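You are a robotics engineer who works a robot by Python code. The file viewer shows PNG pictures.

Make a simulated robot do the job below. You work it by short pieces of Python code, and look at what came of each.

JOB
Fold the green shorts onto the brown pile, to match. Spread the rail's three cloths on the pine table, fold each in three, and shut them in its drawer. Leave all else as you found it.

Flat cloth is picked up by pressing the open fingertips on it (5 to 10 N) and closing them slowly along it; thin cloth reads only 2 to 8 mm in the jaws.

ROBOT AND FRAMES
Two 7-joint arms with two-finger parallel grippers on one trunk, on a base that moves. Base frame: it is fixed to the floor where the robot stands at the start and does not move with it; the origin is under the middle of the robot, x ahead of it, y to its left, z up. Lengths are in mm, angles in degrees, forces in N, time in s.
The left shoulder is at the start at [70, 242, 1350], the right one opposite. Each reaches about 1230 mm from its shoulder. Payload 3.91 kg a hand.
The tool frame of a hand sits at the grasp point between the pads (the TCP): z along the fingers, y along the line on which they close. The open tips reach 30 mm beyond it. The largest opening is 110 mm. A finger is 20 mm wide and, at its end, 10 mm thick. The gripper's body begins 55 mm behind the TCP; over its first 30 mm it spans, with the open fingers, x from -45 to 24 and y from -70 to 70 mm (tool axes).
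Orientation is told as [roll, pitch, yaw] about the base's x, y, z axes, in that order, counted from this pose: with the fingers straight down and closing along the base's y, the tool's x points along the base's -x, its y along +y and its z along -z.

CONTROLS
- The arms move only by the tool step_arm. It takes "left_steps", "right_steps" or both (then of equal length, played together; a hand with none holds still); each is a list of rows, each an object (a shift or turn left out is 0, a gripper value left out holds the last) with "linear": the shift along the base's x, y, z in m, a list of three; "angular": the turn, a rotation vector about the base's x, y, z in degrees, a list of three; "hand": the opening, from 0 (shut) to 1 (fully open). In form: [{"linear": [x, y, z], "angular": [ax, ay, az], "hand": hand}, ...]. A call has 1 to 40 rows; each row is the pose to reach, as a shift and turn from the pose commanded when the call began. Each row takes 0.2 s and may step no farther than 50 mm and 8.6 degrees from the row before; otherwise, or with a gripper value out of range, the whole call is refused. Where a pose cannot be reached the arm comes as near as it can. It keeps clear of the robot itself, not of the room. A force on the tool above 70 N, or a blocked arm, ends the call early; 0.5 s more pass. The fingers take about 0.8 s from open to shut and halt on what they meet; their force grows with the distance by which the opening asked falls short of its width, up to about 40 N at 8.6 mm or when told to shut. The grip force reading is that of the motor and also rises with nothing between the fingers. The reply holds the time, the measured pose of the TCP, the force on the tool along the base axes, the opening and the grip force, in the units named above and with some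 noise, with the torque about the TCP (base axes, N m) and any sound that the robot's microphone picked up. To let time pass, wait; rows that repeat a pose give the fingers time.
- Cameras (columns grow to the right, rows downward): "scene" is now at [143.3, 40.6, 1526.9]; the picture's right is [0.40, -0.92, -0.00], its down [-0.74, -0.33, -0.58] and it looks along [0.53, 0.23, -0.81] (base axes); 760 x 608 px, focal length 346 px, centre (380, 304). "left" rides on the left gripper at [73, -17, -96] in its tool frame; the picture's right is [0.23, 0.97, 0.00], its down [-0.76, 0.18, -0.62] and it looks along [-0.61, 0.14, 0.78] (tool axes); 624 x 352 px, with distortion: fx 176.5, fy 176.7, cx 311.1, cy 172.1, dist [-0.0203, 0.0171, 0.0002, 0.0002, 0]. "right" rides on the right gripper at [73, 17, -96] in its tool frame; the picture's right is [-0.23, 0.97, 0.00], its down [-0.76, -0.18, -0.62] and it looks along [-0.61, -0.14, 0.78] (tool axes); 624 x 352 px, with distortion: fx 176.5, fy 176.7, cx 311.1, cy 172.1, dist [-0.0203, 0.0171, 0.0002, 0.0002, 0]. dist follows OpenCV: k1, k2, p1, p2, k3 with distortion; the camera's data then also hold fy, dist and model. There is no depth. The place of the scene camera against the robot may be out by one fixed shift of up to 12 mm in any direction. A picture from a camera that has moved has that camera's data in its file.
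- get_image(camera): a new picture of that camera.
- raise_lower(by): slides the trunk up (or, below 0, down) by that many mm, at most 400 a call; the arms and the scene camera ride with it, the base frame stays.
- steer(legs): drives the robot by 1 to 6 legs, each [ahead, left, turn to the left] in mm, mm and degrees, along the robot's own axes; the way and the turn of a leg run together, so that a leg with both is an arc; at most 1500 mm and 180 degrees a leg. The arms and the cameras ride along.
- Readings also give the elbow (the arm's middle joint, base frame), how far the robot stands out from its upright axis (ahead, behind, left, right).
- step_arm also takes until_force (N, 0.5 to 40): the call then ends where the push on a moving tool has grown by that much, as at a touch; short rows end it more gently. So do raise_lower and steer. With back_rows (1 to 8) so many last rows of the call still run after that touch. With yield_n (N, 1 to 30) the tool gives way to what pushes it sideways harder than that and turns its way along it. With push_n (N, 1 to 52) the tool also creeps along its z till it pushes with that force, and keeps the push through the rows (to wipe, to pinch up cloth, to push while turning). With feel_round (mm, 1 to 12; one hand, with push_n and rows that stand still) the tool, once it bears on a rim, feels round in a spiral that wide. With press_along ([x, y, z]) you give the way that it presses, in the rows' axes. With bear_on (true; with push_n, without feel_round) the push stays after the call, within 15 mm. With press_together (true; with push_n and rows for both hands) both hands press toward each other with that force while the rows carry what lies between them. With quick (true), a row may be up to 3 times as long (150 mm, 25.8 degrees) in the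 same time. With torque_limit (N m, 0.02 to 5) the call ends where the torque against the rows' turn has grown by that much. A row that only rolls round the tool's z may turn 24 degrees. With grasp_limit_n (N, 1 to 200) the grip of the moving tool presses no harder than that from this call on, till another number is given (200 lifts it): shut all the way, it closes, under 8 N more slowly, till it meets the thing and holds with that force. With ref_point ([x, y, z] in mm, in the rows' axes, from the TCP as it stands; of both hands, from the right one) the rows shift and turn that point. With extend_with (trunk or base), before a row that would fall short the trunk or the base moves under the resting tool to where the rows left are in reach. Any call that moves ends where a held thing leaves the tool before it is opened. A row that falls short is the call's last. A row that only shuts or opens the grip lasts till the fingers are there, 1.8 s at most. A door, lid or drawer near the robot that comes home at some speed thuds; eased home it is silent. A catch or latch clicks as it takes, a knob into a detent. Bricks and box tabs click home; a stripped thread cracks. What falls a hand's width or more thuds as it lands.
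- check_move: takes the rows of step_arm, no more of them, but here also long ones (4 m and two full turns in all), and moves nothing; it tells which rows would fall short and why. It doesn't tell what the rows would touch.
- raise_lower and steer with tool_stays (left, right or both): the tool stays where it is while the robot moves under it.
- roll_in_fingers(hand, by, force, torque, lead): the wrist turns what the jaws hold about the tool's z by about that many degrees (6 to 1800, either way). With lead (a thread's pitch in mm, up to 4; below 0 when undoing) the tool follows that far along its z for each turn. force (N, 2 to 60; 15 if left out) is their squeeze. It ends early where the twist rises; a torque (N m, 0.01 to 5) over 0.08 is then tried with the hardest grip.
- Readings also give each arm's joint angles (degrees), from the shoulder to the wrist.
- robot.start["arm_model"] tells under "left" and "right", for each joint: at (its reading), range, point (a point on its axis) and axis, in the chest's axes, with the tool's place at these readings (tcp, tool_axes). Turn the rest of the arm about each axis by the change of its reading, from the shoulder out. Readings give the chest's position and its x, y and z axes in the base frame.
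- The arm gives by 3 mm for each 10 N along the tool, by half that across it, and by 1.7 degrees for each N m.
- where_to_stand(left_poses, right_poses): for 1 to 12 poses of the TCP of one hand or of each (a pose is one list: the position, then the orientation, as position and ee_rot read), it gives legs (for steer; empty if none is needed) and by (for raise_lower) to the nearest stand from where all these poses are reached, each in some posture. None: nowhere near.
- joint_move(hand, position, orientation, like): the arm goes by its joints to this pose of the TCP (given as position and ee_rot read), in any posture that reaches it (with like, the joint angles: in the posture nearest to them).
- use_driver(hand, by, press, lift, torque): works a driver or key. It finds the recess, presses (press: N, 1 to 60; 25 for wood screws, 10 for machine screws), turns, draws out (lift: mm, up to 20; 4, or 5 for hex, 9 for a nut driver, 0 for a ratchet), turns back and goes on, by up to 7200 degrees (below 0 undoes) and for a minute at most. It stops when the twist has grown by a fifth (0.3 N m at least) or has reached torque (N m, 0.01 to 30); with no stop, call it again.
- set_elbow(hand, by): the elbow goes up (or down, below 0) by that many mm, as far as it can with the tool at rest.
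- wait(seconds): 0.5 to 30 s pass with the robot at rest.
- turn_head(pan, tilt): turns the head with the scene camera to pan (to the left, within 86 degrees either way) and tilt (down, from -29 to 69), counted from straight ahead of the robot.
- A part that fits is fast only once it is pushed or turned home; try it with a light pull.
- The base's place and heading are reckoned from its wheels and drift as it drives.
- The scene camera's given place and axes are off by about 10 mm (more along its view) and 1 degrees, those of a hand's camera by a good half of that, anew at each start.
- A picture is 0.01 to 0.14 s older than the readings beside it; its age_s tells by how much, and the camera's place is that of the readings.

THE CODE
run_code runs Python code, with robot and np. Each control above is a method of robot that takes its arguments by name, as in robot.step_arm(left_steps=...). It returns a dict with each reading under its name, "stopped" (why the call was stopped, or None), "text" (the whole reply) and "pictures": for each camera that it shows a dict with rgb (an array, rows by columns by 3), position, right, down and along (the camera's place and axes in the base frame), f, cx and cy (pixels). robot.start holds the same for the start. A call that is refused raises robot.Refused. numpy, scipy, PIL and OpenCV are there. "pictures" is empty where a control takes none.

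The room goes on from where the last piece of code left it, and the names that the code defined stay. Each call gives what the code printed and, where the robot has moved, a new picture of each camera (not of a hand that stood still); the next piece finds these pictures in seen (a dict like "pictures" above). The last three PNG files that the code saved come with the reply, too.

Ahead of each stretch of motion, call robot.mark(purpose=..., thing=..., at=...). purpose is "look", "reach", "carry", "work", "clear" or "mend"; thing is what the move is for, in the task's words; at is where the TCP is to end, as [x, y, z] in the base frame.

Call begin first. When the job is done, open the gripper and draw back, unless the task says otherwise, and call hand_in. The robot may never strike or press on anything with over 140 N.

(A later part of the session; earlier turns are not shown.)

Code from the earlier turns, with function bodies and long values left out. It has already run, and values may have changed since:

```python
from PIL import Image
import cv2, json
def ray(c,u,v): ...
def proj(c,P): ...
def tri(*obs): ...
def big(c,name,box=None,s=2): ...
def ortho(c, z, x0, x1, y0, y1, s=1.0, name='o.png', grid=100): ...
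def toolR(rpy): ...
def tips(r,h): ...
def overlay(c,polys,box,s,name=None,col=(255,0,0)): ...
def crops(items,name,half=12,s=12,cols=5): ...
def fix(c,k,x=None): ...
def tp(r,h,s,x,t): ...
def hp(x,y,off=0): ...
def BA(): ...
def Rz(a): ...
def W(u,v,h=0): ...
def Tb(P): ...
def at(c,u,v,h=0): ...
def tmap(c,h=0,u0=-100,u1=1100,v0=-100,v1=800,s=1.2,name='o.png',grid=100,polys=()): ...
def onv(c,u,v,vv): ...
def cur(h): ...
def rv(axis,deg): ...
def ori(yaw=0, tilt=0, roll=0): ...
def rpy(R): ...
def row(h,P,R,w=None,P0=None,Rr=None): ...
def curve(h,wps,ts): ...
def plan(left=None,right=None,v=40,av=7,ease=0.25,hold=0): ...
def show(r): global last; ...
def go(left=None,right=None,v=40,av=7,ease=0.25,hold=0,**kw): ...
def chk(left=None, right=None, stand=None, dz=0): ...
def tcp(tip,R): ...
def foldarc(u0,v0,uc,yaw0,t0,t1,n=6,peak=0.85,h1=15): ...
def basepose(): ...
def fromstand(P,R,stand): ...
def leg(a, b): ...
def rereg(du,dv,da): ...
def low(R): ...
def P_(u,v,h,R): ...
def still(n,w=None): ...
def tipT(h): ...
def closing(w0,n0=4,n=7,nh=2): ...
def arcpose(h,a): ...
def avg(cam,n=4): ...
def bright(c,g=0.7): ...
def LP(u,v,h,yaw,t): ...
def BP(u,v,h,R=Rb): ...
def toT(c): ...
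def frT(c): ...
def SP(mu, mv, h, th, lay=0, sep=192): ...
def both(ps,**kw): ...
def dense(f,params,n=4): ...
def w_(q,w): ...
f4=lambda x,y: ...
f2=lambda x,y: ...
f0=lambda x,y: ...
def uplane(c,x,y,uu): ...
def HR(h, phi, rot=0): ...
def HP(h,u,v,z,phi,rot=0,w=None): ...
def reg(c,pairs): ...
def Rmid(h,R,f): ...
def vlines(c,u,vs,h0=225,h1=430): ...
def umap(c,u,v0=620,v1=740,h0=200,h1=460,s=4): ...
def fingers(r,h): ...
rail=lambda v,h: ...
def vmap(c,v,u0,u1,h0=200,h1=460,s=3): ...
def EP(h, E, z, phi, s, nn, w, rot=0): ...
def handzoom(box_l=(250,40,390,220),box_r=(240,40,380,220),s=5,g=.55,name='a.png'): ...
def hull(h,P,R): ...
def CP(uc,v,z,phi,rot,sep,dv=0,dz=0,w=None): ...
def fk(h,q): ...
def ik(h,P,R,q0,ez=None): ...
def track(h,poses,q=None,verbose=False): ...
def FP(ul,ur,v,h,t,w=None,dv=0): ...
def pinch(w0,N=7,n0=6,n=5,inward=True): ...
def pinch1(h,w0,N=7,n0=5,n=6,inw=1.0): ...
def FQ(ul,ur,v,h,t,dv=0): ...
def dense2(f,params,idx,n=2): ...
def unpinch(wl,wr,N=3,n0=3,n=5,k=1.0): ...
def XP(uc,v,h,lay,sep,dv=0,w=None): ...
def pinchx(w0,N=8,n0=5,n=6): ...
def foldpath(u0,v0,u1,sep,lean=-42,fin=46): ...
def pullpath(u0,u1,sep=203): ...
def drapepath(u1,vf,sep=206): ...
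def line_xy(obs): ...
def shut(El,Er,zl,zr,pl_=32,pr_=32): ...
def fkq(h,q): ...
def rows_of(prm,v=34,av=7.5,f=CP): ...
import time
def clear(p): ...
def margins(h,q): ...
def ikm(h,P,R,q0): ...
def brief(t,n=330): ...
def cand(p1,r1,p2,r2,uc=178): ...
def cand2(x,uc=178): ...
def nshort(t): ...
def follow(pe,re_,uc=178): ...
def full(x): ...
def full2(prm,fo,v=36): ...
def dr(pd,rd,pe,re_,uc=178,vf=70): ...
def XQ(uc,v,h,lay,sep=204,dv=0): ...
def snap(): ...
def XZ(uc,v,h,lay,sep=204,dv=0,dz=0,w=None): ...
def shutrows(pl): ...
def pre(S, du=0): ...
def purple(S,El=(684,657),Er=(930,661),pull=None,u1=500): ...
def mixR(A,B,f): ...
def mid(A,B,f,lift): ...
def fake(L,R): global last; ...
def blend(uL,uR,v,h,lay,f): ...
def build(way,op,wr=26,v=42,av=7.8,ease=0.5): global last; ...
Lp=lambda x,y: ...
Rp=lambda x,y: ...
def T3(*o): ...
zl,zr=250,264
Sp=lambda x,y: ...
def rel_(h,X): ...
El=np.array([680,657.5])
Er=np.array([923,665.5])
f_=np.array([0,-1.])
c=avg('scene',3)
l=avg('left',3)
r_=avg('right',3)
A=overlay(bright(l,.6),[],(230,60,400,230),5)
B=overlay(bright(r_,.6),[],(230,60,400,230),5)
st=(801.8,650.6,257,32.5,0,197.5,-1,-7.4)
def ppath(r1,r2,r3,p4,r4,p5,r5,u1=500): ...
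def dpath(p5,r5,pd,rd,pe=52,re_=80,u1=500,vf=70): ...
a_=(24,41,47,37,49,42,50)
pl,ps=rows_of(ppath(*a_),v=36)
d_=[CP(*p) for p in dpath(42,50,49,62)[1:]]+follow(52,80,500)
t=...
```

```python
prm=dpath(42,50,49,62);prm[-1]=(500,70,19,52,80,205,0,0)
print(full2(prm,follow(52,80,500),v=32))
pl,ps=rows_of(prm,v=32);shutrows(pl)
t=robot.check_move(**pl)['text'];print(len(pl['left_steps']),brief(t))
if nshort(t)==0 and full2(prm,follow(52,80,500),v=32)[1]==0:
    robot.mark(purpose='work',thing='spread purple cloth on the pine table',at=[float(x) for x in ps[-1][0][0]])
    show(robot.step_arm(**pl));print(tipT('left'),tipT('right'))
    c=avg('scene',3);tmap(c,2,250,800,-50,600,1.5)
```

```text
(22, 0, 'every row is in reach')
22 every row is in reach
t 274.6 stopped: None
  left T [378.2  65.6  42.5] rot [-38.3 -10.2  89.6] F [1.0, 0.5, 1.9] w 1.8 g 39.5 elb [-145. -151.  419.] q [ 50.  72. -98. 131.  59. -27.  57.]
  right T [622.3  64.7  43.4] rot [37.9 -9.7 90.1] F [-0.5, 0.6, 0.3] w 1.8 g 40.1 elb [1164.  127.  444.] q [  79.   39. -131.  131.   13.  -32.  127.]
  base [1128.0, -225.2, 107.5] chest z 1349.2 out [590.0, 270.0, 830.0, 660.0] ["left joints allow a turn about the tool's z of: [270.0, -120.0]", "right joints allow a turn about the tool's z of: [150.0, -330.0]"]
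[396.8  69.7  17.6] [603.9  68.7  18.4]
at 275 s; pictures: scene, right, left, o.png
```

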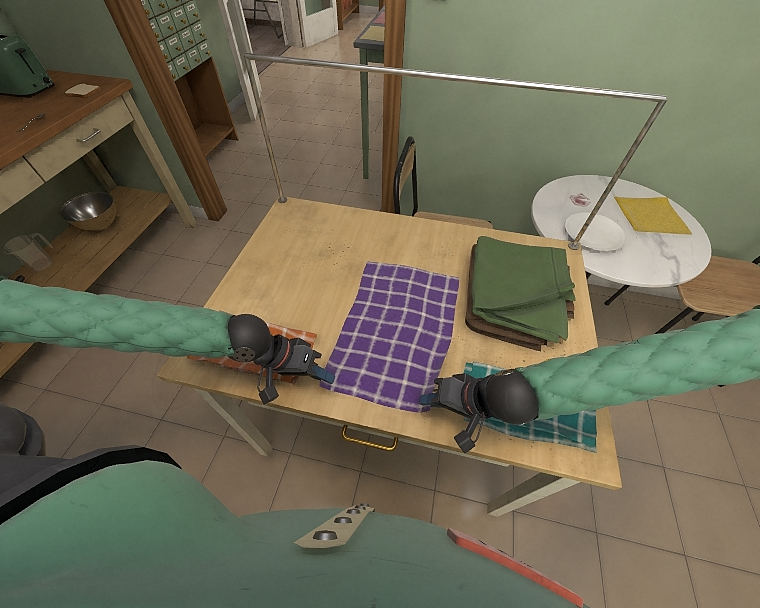

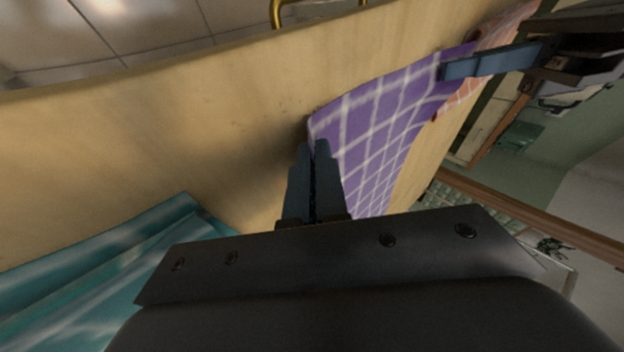

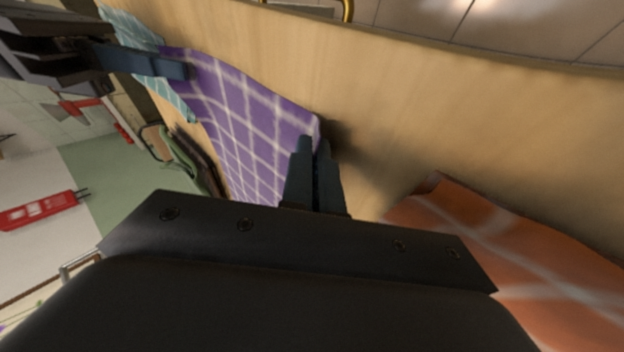

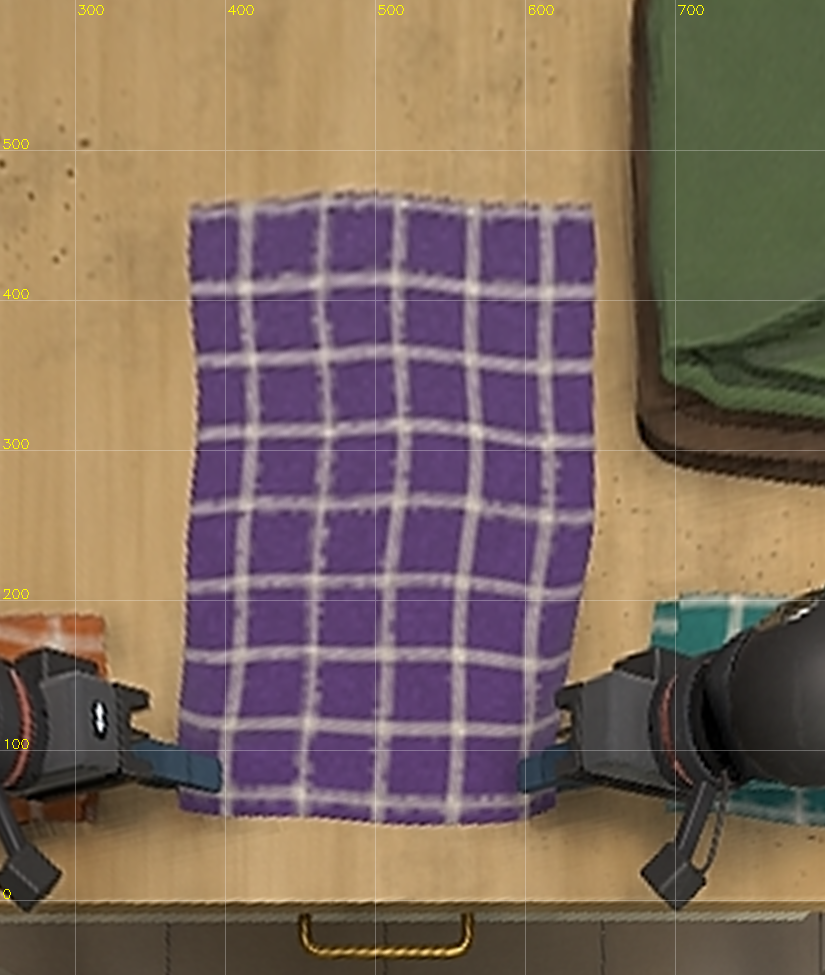

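```python
uc=500
ps=[CP(uc,70,19,52,80,213,w=16),CP(uc,70,22,52,80,254,w=20),CP(uc,70,29,52,80,294,w=22),CP(uc,95,64,62,84,294,w=30),XP(503,162,75,0,230,0,50),XP(505,184,50,0,204,0,54)]
pl=plan([q[0] for q in ps],[q[1] for q in ps],v=26,av=8,ease=0.2)
a=[row('left',*ps[0][0])]*2+pl['left_steps'];b=[row('right',*ps[0][1])]*2+pl['right_steps']
t=robot.check_move(left_steps=a,right_steps=b)['text'];print(len(a),brief(t))
if nshort(t)==0:
    robot.mark(purpose='reach',thing='purple cloth (let go of its corners, then to its first third)',at=[float(x) for x in ps[-1][0][0]])
    show(robot.step_arm(left_steps=a,right_steps=b));print(tipT('left'),tipT('right'))
    l=avg('left',2);r_=avg('right',2)
    a_=tmap(bright(l),3,330,510,20,520,1.8,None,50);b_=tmap(bright(r_),3,510,690,20,520,1.8,None,50)
    Image.fromarray(np.hstack([a_,b_])).save('o.png')
```

```text
21 every row is in reach
t 279.6 stopped: None
  left T [403.6 183.1  80.2] rot [ 0.  -0.2  0.1] F [-0.2, -0.3, 0.3] w 54.7 g 0.0 elb [-49.  38. 437.] q [  73.   52. -105.  125.   63.  -73.  -12.]
  right T [605.7 183.6  80.1] rot [   0.1   -0.1 -180.1] F [0.2, 0.0, 0.1] w 54.7 g 0.1 elb [1022.  215.  555.] q [  93.   22. -127.  119.   73.  -57.   11.]
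  base [1128.0, -225.2, 107.5] chest z 1349.3 out [670.0, 270.0, 740.0, 510.0] ["left joints allow a turn about the tool's z of: [170.0, -190.0]", "right joints allow a turn about the tool's z of: [170.0, -190.0]"]
[403.7 183.1  50.2] [605.6 183.5  50.1]
at 280 s; pictures: scene, right, left, o.png
```

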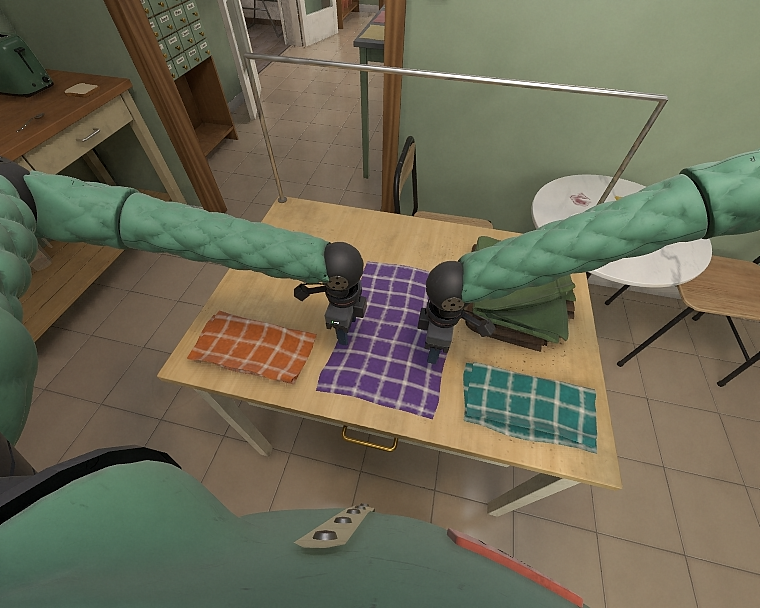

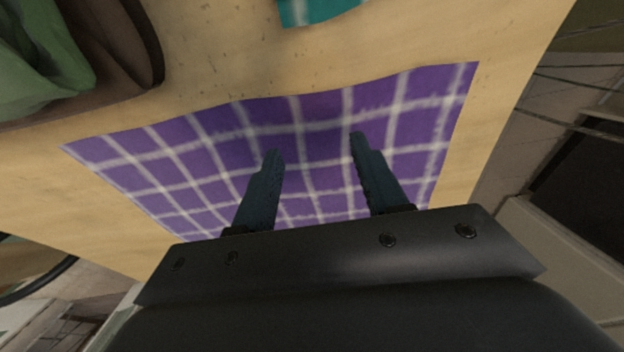

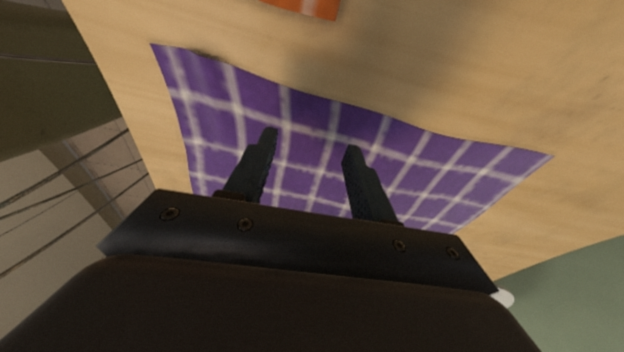

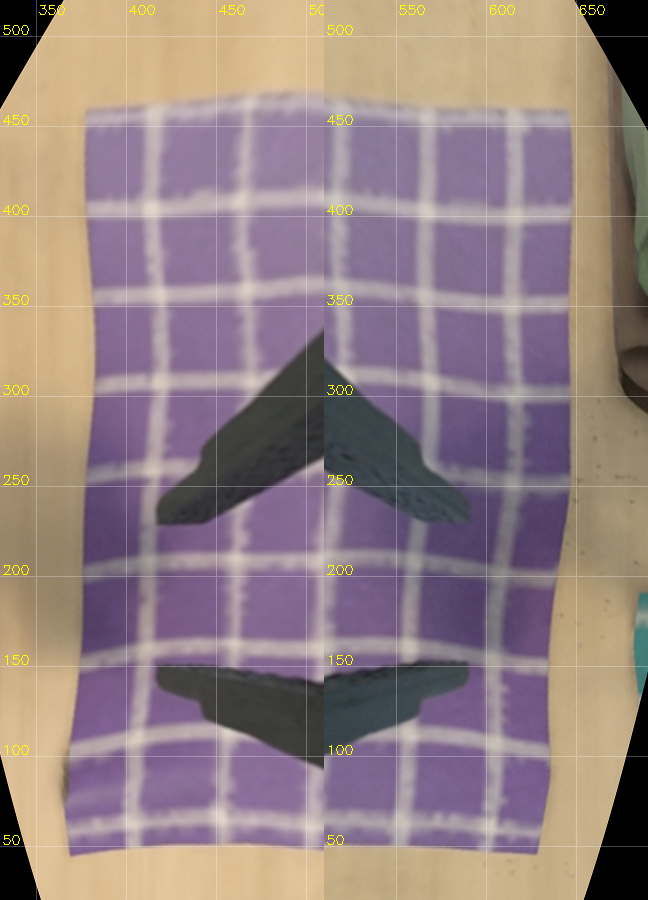

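```python
uc=506.5
q=XP(uc,179,8,0,204,1,54)
robot.mark(purpose='reach',thing='purple cloth',at=[float(x) for x in q[0][0]])
both([q],v=22)
r=pinchx(54)
l=avg('left',2);r_=avg('right',2)
Image.fromarray(np.hstack([cv2.resize(bright(x)['rgb'][90:230,240:390],None,fx=4,fy=4,interpolation=cv2.INTER_CUBIC) for x in (l,r_)])).save('h.png')
```

```text
t 280.8 stopped: None
  left T [404.5 180.7  38.1] rot [-0.1 -0.2  0.1] F [-0.1, -0.2, 0.3] w 54.7 g 0.1 elb [-41.  39. 416.] q [  70.   51. -106.  122.   60.  -71.  -12.]
  right T [609.1 178.7  38.2] rot [  -0.3   -0.2 -180.1] F [0.1, 0.1, 0.0] w 54.7 g 0.1 elb [1031.  209.  504.] q [  87.   24. -126.  116.   67.  -59.   11.]
  base [1128.0, -225.2, 107.5] chest z 1349.9 out [670.0, 270.0, 730.0, 520.0] ["left joints allow a turn about the tool's z of: [170.0, -230.0]", "right joints allow a turn about the tool's z of: [210.0, -190.0]"]
t 289.8 stopped: None
  left T [404.3 181.2  34.5] rot [ 0.2 -0.1  0.1] F [1.8, -1.2, 6.2] w 2.2 g 36.9 elb [-41.  38. 413.] q [  69.   51. -106.  122.   60.  -70.  -12.]
  right T [609.2 179.   34.8] rot [   0.1   -0.2 -180.3] F [-0.2, -1.4, 9.1] w 2.9 g 11.9 elb [1032.  209.  499.] q [  86.   24. -126.  116.   68.  -59.   10.]
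  base [1128.0, -225.2, 107.5] chest z 1350.0 out [670.0, 270.0, 730.0, 520.0] ["left joints allow a turn about the tool's z of: [170.0, -230.0]", "right joints allow a turn about the tool's z of: [210.0, -190.0]"]
[404.3 181.3   4.5] [609.1 179.    4.8]
at 290 s; pictures: scene, right, left, h.png
```

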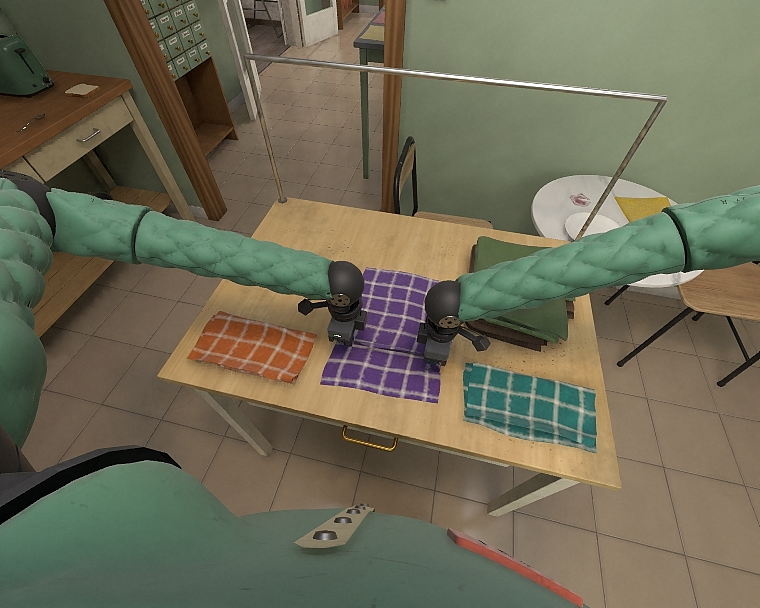

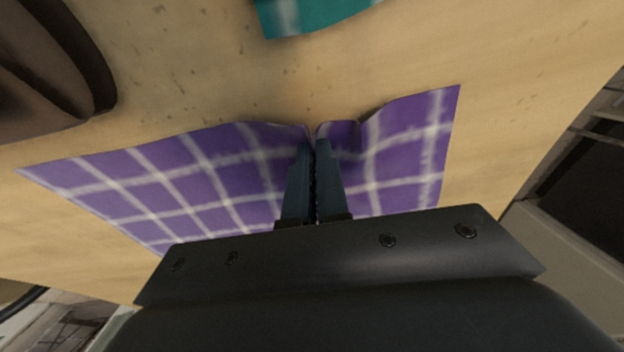

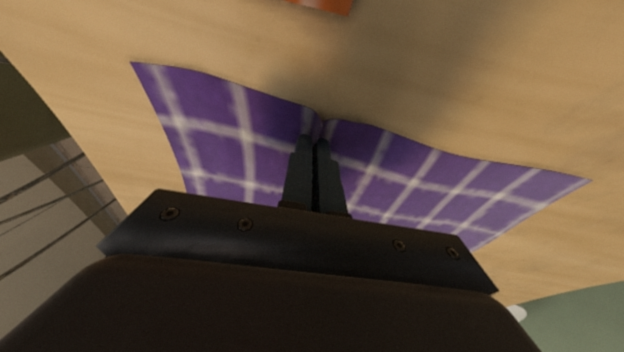

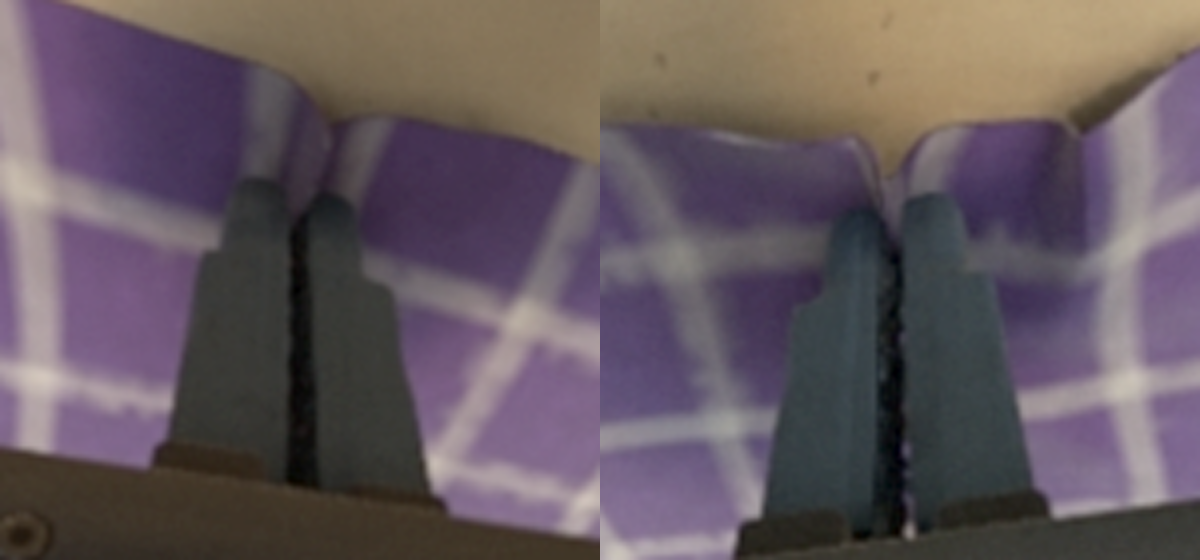

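```python
prm=[(uc,180,4.6,0,204.5,1),(uc,176,45,-2,204,0),(uc,118,200,-17,204,0),(uc,20,292,-30,204,0)]
pl,ps=rows_of(prm,v=32,f=XQ);shutrows(pl)
t=robot.check_move(**pl)['text'];print(len(pl['left_steps']),brief(t))
if nshort(t)==0:
    robot.mark(purpose='work',thing='fold purple cloth in three',at=[float(x) for x in ps[-1][0][0]])
    show(robot.step_arm(**pl));print(tipT('left'),tipT('right'))
```

```text
12 every row is in reach
t 292.6 stopped: None
  left T [404.4  34.  315.6] rot [-30.1   0.2  -0.1] F [0.4, 0.3, -0.5] w 2.2 g 36.8 elb [-81.  15. 522.] q [ 85.  58. -95. 140. 111. -91.  -8.]
  right T [608.5  34.9 315.8] rot [  29.4    0.2 -180.1] F [-0.1, -0.2, 0.5] w 2.9 g 12.1 elb [1086.  182.  625.] q [ 100.   30. -109.  133.  117.  -70.    3.]
  base [1128.0, -225.2, 107.5] chest z 1348.5 out [640.0, 270.0, 760.0, 570.0] ["left joints allow a turn about the tool's z of: [160.0, -200.0]", "right joints allow a turn about the tool's z of: [210.0, -180.0]"]
[404.3  19.  289.6] [608.6  20.2 289.6]
at 293 s; pictures: scene, right, left
```

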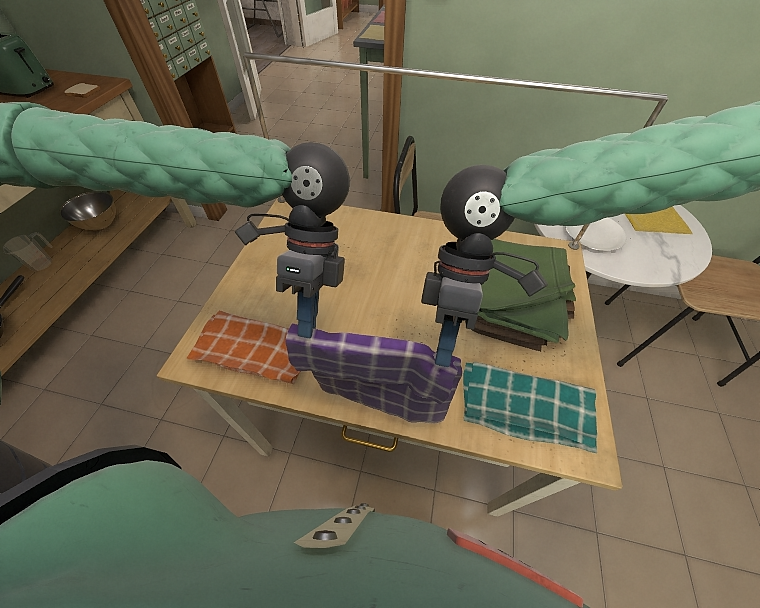

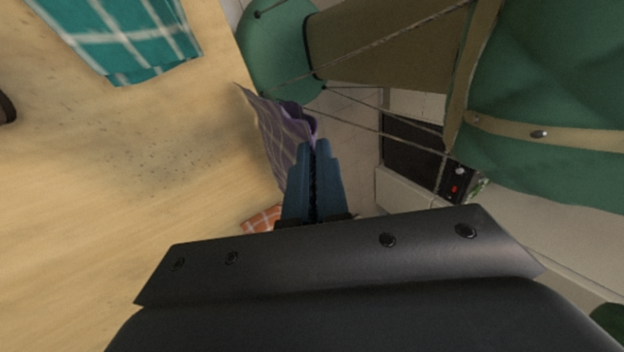

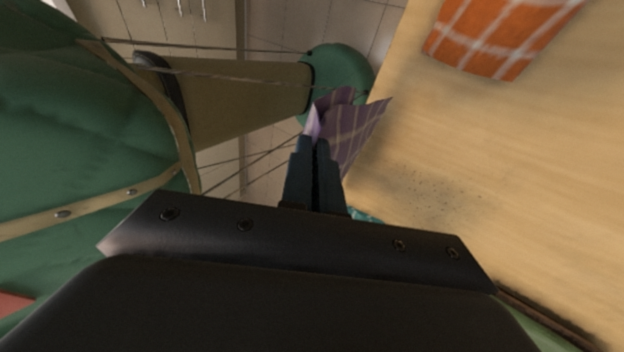

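```python
time.sleep(1.5)
c=avg('scene',2);l=avg('left',2);r_=avg('right',2)
A=overlay(bright(c),[],(270,300,480,440),5)
B=np.hstack([overlay(bright(l,.55),[],(295,70,400,190),5),overlay(bright(r_,.55),[],(225,70,330,190),5)])
Image.fromarray(np.vstack([A,B])).save('h.png')
```

```text
at 295 s; pictures: h.png
```

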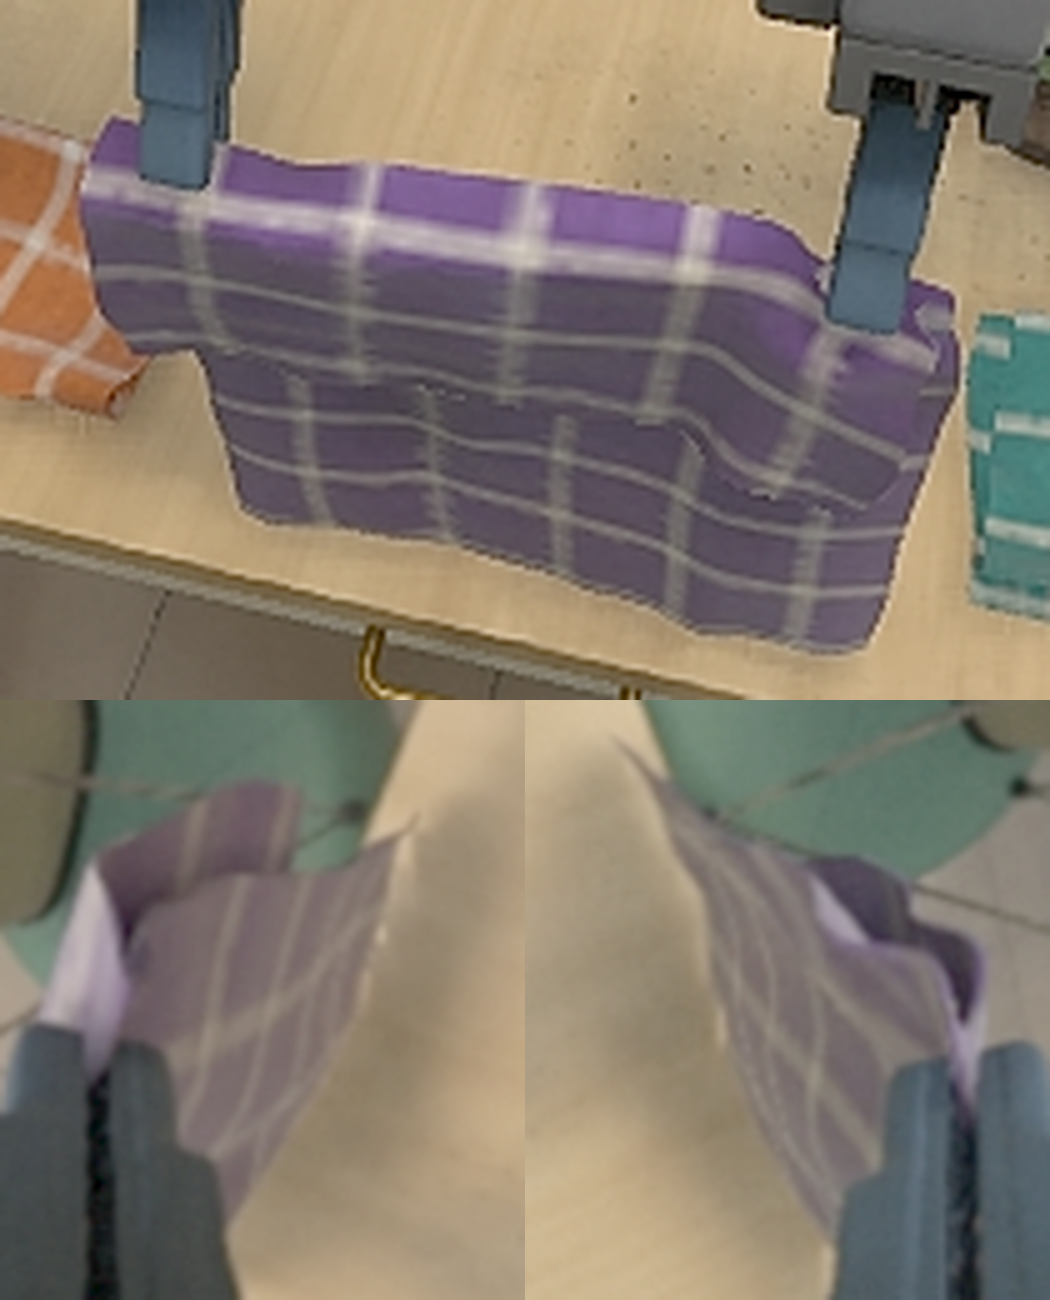

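```python
Sp=lambda x,y:(c,270+x/5-.5,300+y/5-.5);Lp=lambda x,y:(l,295+x/5-.5,70+(y-700)/5-.5);Rp=lambda x,y:(r_,225+(x-525)/5-.5,70+(y-700)/5-.5)
print(T3(Sp(240,505),Lp(418,818)),T3(Sp(872,640),Rp(612,738)))
print(T3(Sp(135,352),Lp(298,788)))
```

```text
(array([388.7,  15.8,  36.5]), [0.3, 0.3]) (array([651.4,  18.6,  44.3]), [0.9, 0.9])
(array([371.2,   9. , 181.2]), [1.6, 1.6])
at 295 s; pictures: none, as the robot has not moved
```

```python
prm=[(uc,20,292,-30,204,0,0),(uc,38,275,-29,204,0,4),(uc,50,252,-28,204,0,4),(uc,130,220,-20,204,1,4),(uc,226,124,-4,204,2,3.5)]
pl,ps=rows_of(prm,v=17,f=XZ);shutrows(pl)
t=robot.check_move(**pl)['text'];print(len(pl['left_steps']),brief(t))
if nshort(t)==0:
    robot.mark(purpose='work',thing='fold purple cloth in three',at=[float(x) for x in ps[-1][0][0]])
    show(robot.step_arm(**pl));print(tipT('left'),tipT('right'))
    c=avg('scene',3);tmap(c,2,280,780,-50,350,2)
```

```text
18 every row is in reach
t 299.6 stopped: None
  left T [404.6 230.6 156.9] rot [-4.1  0.1 -0.3] F [0.2, -0.2, 0.0] w 2.2 g 36.8 elb [-45.  53. 472.] q [  78.   52. -100.  122.   76.  -79.  -18.]
  right T [608.5 226.3 149. ] rot [   4.4    0.1 -179.7] F [-0.2, 0.0, -0.4] w 2.9 g 12.4 elb [1055.  201.  574.] q [  94.   26. -120.  116.   85.  -63.   -1.]
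  base [1128.0, -225.2, 107.5] chest z 1349.2 out [680.0, 270.0, 730.0, 540.0] ["left joints allow a turn about the tool's z of: [150.0, -190.0]", "right joints allow a turn about the tool's z of: [170.0, -170.0]"]
[404.5 228.5 127. ] [608.6 224.  119.1]
at 300 s; pictures: scene, right, left, o.png
```

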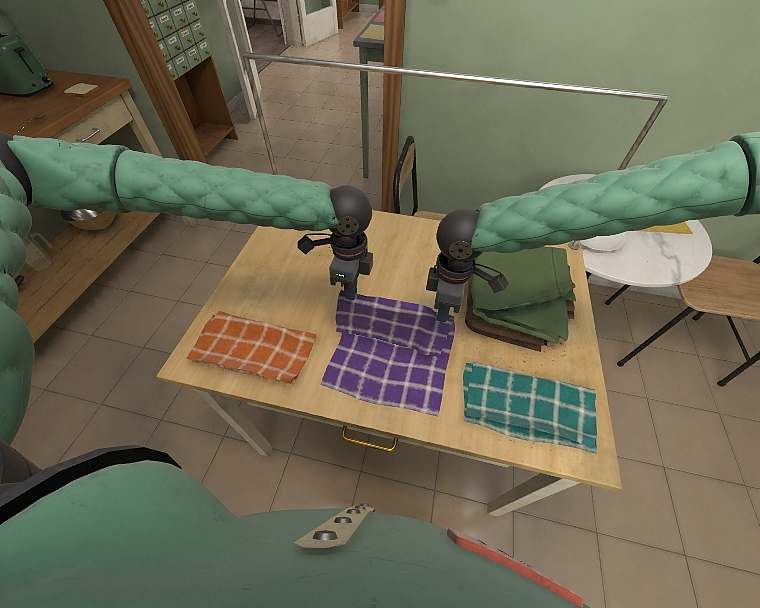

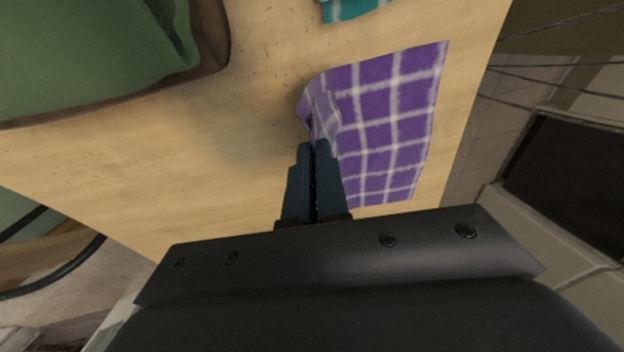

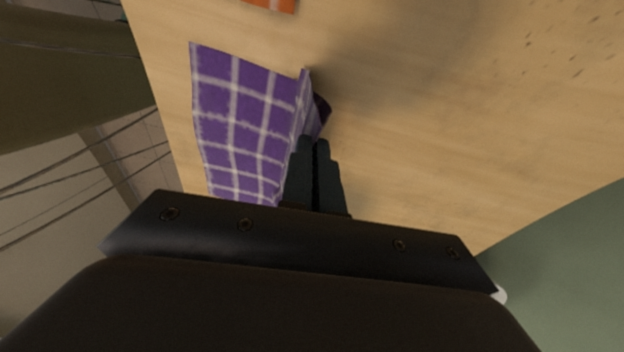

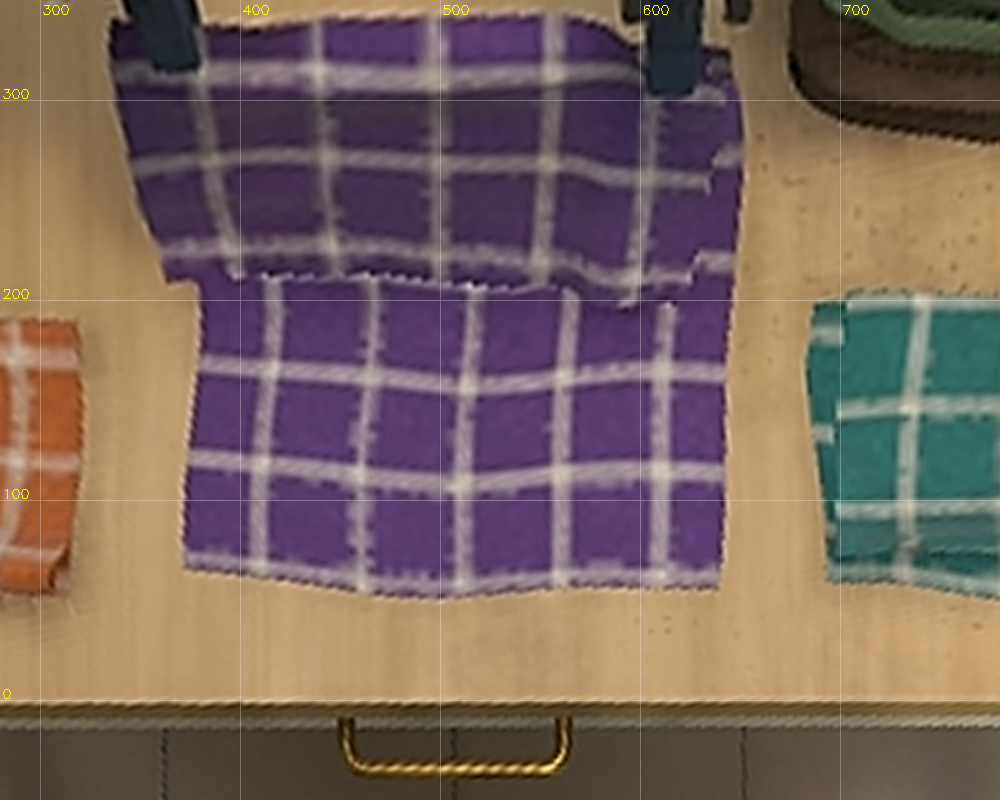

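```python
prm=[(uc,226,124,-4,204,2,3.5),(uc,198,107,7,204,1,3),(uc,132,57,29,204,0,2),(uc,64,15,46,204,-1,0)]
pl,ps=rows_of(prm,v=18,av=5,f=XZ);shutrows(pl)
t=robot.check_move(**pl)['text'];print(len(pl['left_steps']),brief(t))
if nshort(t)==0:
    robot.mark(purpose='work',thing='fold purple cloth in three',at=[float(x) for x in ps[-1][0][0]])
    show(robot.step_arm(**pl));print(tipT('left'),tipT('right'))
    c=avg('scene',3);tmap(c,6,280,780,-50,350,2)
```

```text
15 every row is in reach
t 303.3 stopped: None
  left T [404.6  40.7  36.4] rot [46.4 -0.4  0.1] F [0.9, 0.4, 3.0] w 2.2 g 37.3 elb [-66. -47. 329.] q [  51.   55. -117.  139.  -18.  -86.   17.]
  right T [608.3  42.6  37.3] rot [ -46.1   -0.1 -180. ] F [-0.1, 0.3, -0.9] w 2.9 g 11.7 elb [952. 204. 376.] q [  73.   14. -136.  132.    9. -103.   47.]
  base [1128.0, -225.2, 107.5] chest z 1349.0 out [680.0, 270.0, 760.0, 440.0] ["left joints allow a turn about the tool's z of: [210.0, -260.0]", "right joints allow a turn about the tool's z of: [230.0, -230.0]"]
[404.7  62.4  15.6] [608.2  64.2  16.5]
at 303 s; pictures: scene, right, left, o.png
```

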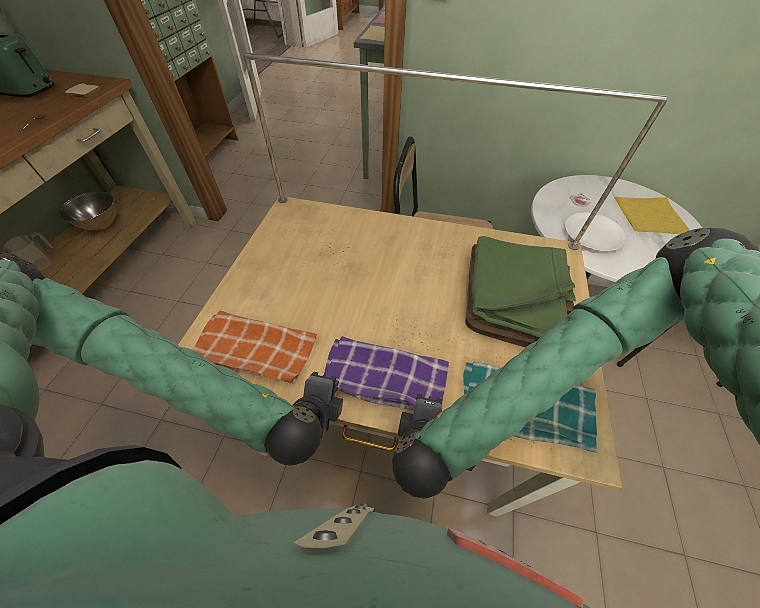

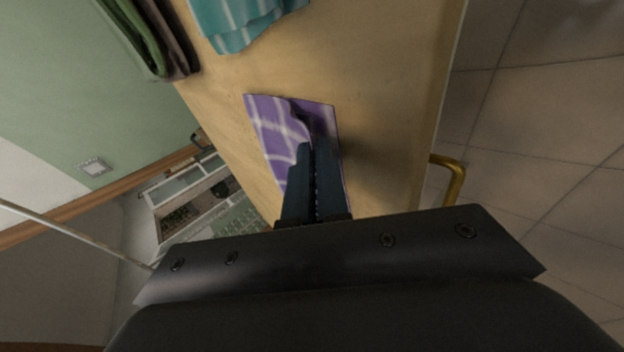

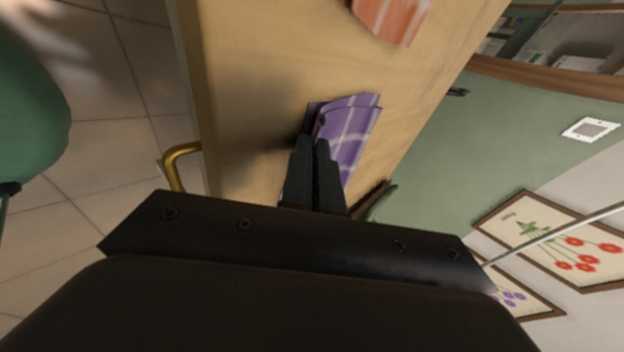

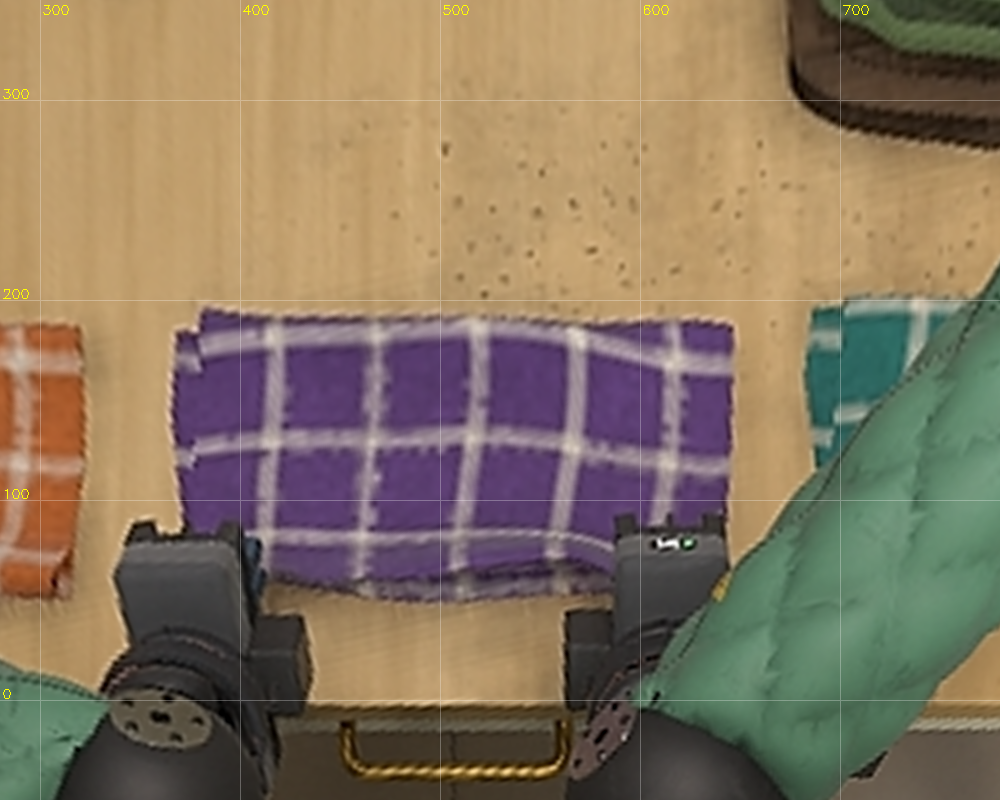

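```python
l=avg('left',3);r_=avg('right',3)
A=overlay(bright(c),[],(325,405,415,465),12)
B=np.hstack([overlay(bright(l,.55),[],(140,120,230,210),6),overlay(bright(r_,.55),[],(400,130,490,220),6)])
Image.fromarray(np.vstack([A,B])).save('h.png')
```

```text
at 303 s; pictures: h.png
```

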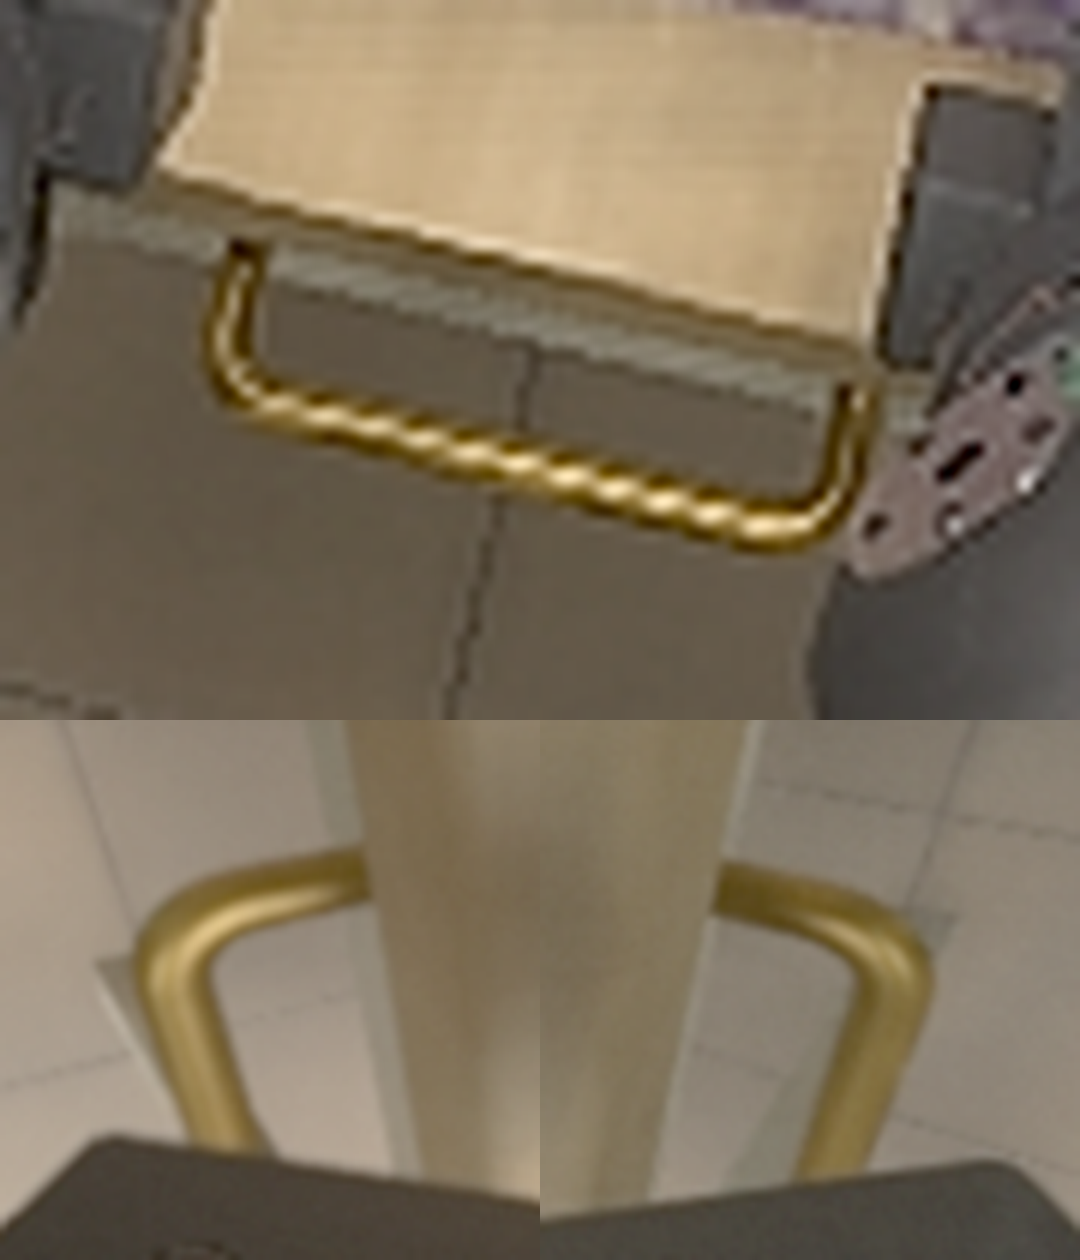

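```python
Sp=lambda x,y:(c,325+x/12-.5,405+y/12-.5);Lp=lambda x,y:(l,140+x/6-.5,120+(y-720)/6-.5);Rp=lambda x,y:(r_,400+(x-540)/6-.5,130+(y-720)/6-.5)
print('left bend',T3(Sp(237,385),Lp(188,935)),'right bend',T3(Sp(820,522),Rp(878,942)))
def line_vh(obs):
    A=[];b=[]
    for cc,x,y in obs:
        o,d=ray(toT(cc),x,y);n=np.array([-d[2],d[1]]);n/=np.linalg.norm(n);A.append(n);b.append(n@o[1:])
    return np.linalg.lstsq(np.array(A),np.array(b),rcond=None)[0].round(1)
print('bar',line_vh([Sp(500,460),Lp(212,1110)]),line_vh([Sp(500,460),Rp(850,1120)]))
print('bar near edge',line_vh([Sp(500,487),Lp(176,1110)]),'far',line_vh([Sp(500,432),Lp(246,1110)]))
print('front lower edge',line_vh([Sp(540,347),Lp(362,1030)]),line_vh([Sp(540,347),Rp(700,1030)]))
print('top lower edge',line_vh([Sp(540,303),Lp(398,1030)]),line_vh([Sp(540,303),Rp(685,1030)]))
print('top edge',at(c,*Sp(540,268)[1:],0))
print(toT(l)['position'],toT(r_)['position'],toT(c)['position'])
```

```text
left bend (array([445.9, -13.9, -74.4]), [0.5, 0.5]) right bend (array([558.4, -11.8, -74.2]), [0.1, 0.1])
bar [-21.2 -50.6] [-16.2 -70. ]
bar near edge [-24.4 -55.7] far [-18.8 -41.6]
front lower edge [-17.9  11.6] [  20.  -120.5]
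top lower edge [ 136.4 -484.8] [-23.2  53.7]
top edge [503.1  -1.5   0. ]
[333.6 -38.7  88.4] [680.7 -32.3  88.1] [ 570.2 -224.9  734.2]
at 303 s; pictures: none, as the robot has not moved
```

```python
def HB(v,lay,w=None,back=0,u=502,h=-74):
    # right hand at the bar (bar 8 mm past the TCP)
    R=XP(0,0,0,lay,0)[1][1];return (W(u,v,h)-R[:,2]*(8+back),R,w)
def shiftp(p,S):
    b=basepose();sh=W(b[0],b[1])-W(*S);return (p[0]+sh,p[1],p[2])
rel=XZ(uc,32,25,44,204,-1,0,24)
for S in [(500,-600),(500,-640),(500,-680),(500,-720)]:
  for lay in (45,):
    seqR=[HB(-17,lay,back=60),HB(-17,lay),HB(-150,lay),HB(-290,lay),HB(-290,lay,back=50)]
    hold=FP(400,610,125,110,0)
    seqL=[hold[0]]*5
    more=[FP(400,610,-100,130,0),FP(400,610,120,10,0),FP(400,610,-130,60,0),FP(400,610,-130,-105,0),FP(400,610,-130,60,0),FP(75,285,120,10,0),FP(400,610,-130,60,0),FP(720,935,120,10,0),FP(400,610,-130,60,0)]
    Ls=[rel[0]]+[shiftp(p,S) for p in seqL+[m[0] for m in more]];Rs=[rel[1]]+[shiftp(p,S) for p in seqR+[m[1] for m in more]]
    print(S,lay,brief(chk(Ls,Rs),520))
```

```text
(500, -600) 45 every row is in reach
(500, -640) 45 every row is in reach
(500, -680) 45 every row is in reach
(500, -720) 45 every row is in reach
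at 303 s; pictures: scene
```

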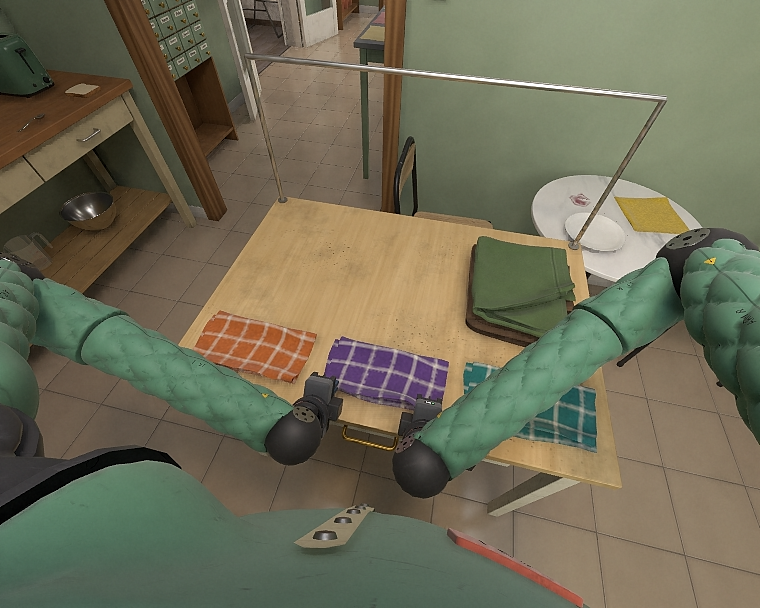

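```python
op=XZ(uc,67,22,46,204,-1,0,22)
w1=XZ(uc,50,23,46,204,-1,0,24);w2=XZ(uc,30,27,45,204,-1,0,26)
a=[row('left',*op[0])]*2+[row('left',*w1[0]),row('left',*w2[0])];b=[row('right',*op[1])]*2+[row('right',*w1[1]),row('right',*w2[1])]
t=robot.check_move(left_steps=a,right_steps=b)['text'];print(brief(t))
if nshort(t)==0:
    robot.mark(purpose='clear',thing='purple cloth',at=[float(x) for x in w2[0][0]])
    show(robot.step_arm(left_steps=a,right_steps=b));print(tipT('left'),tipT('right'))
    c=avg('scene',3);tmap(c,6,280,780,-50,350,2)
```

```text
every row is in reach
t 305.0 stopped: None
  left T [404.7   8.5  48. ] rot [44.8 -0.1  0.1] F [0.8, 0.2, 3.0] w 26.3 g 0.1 elb [-66. -53. 326.] q [  50.   55. -118.  142.  -18.  -89.   17.]
  right T [609.   10.6  47.9] rot [ -45.     0.2 -179.9] F [-0.2, 0.3, -0.8] w 25.9 g 0.0 elb [940. 201. 364.] q [  72.   13. -136.  135.   10. -107.   48.]
  base [1128.0, -225.2, 107.5] chest z 1349.7 out [680.0, 270.0, 760.0, 430.0] ["left joints allow a turn about the tool's z of: [210.0, -260.0]", "right joints allow a turn about the tool's z of: [220.0, -240.0]"]
[404.7  29.6  26.7] [609.1  31.8  26.7]
at 305 s; pictures: scene, right, left, o.png
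```

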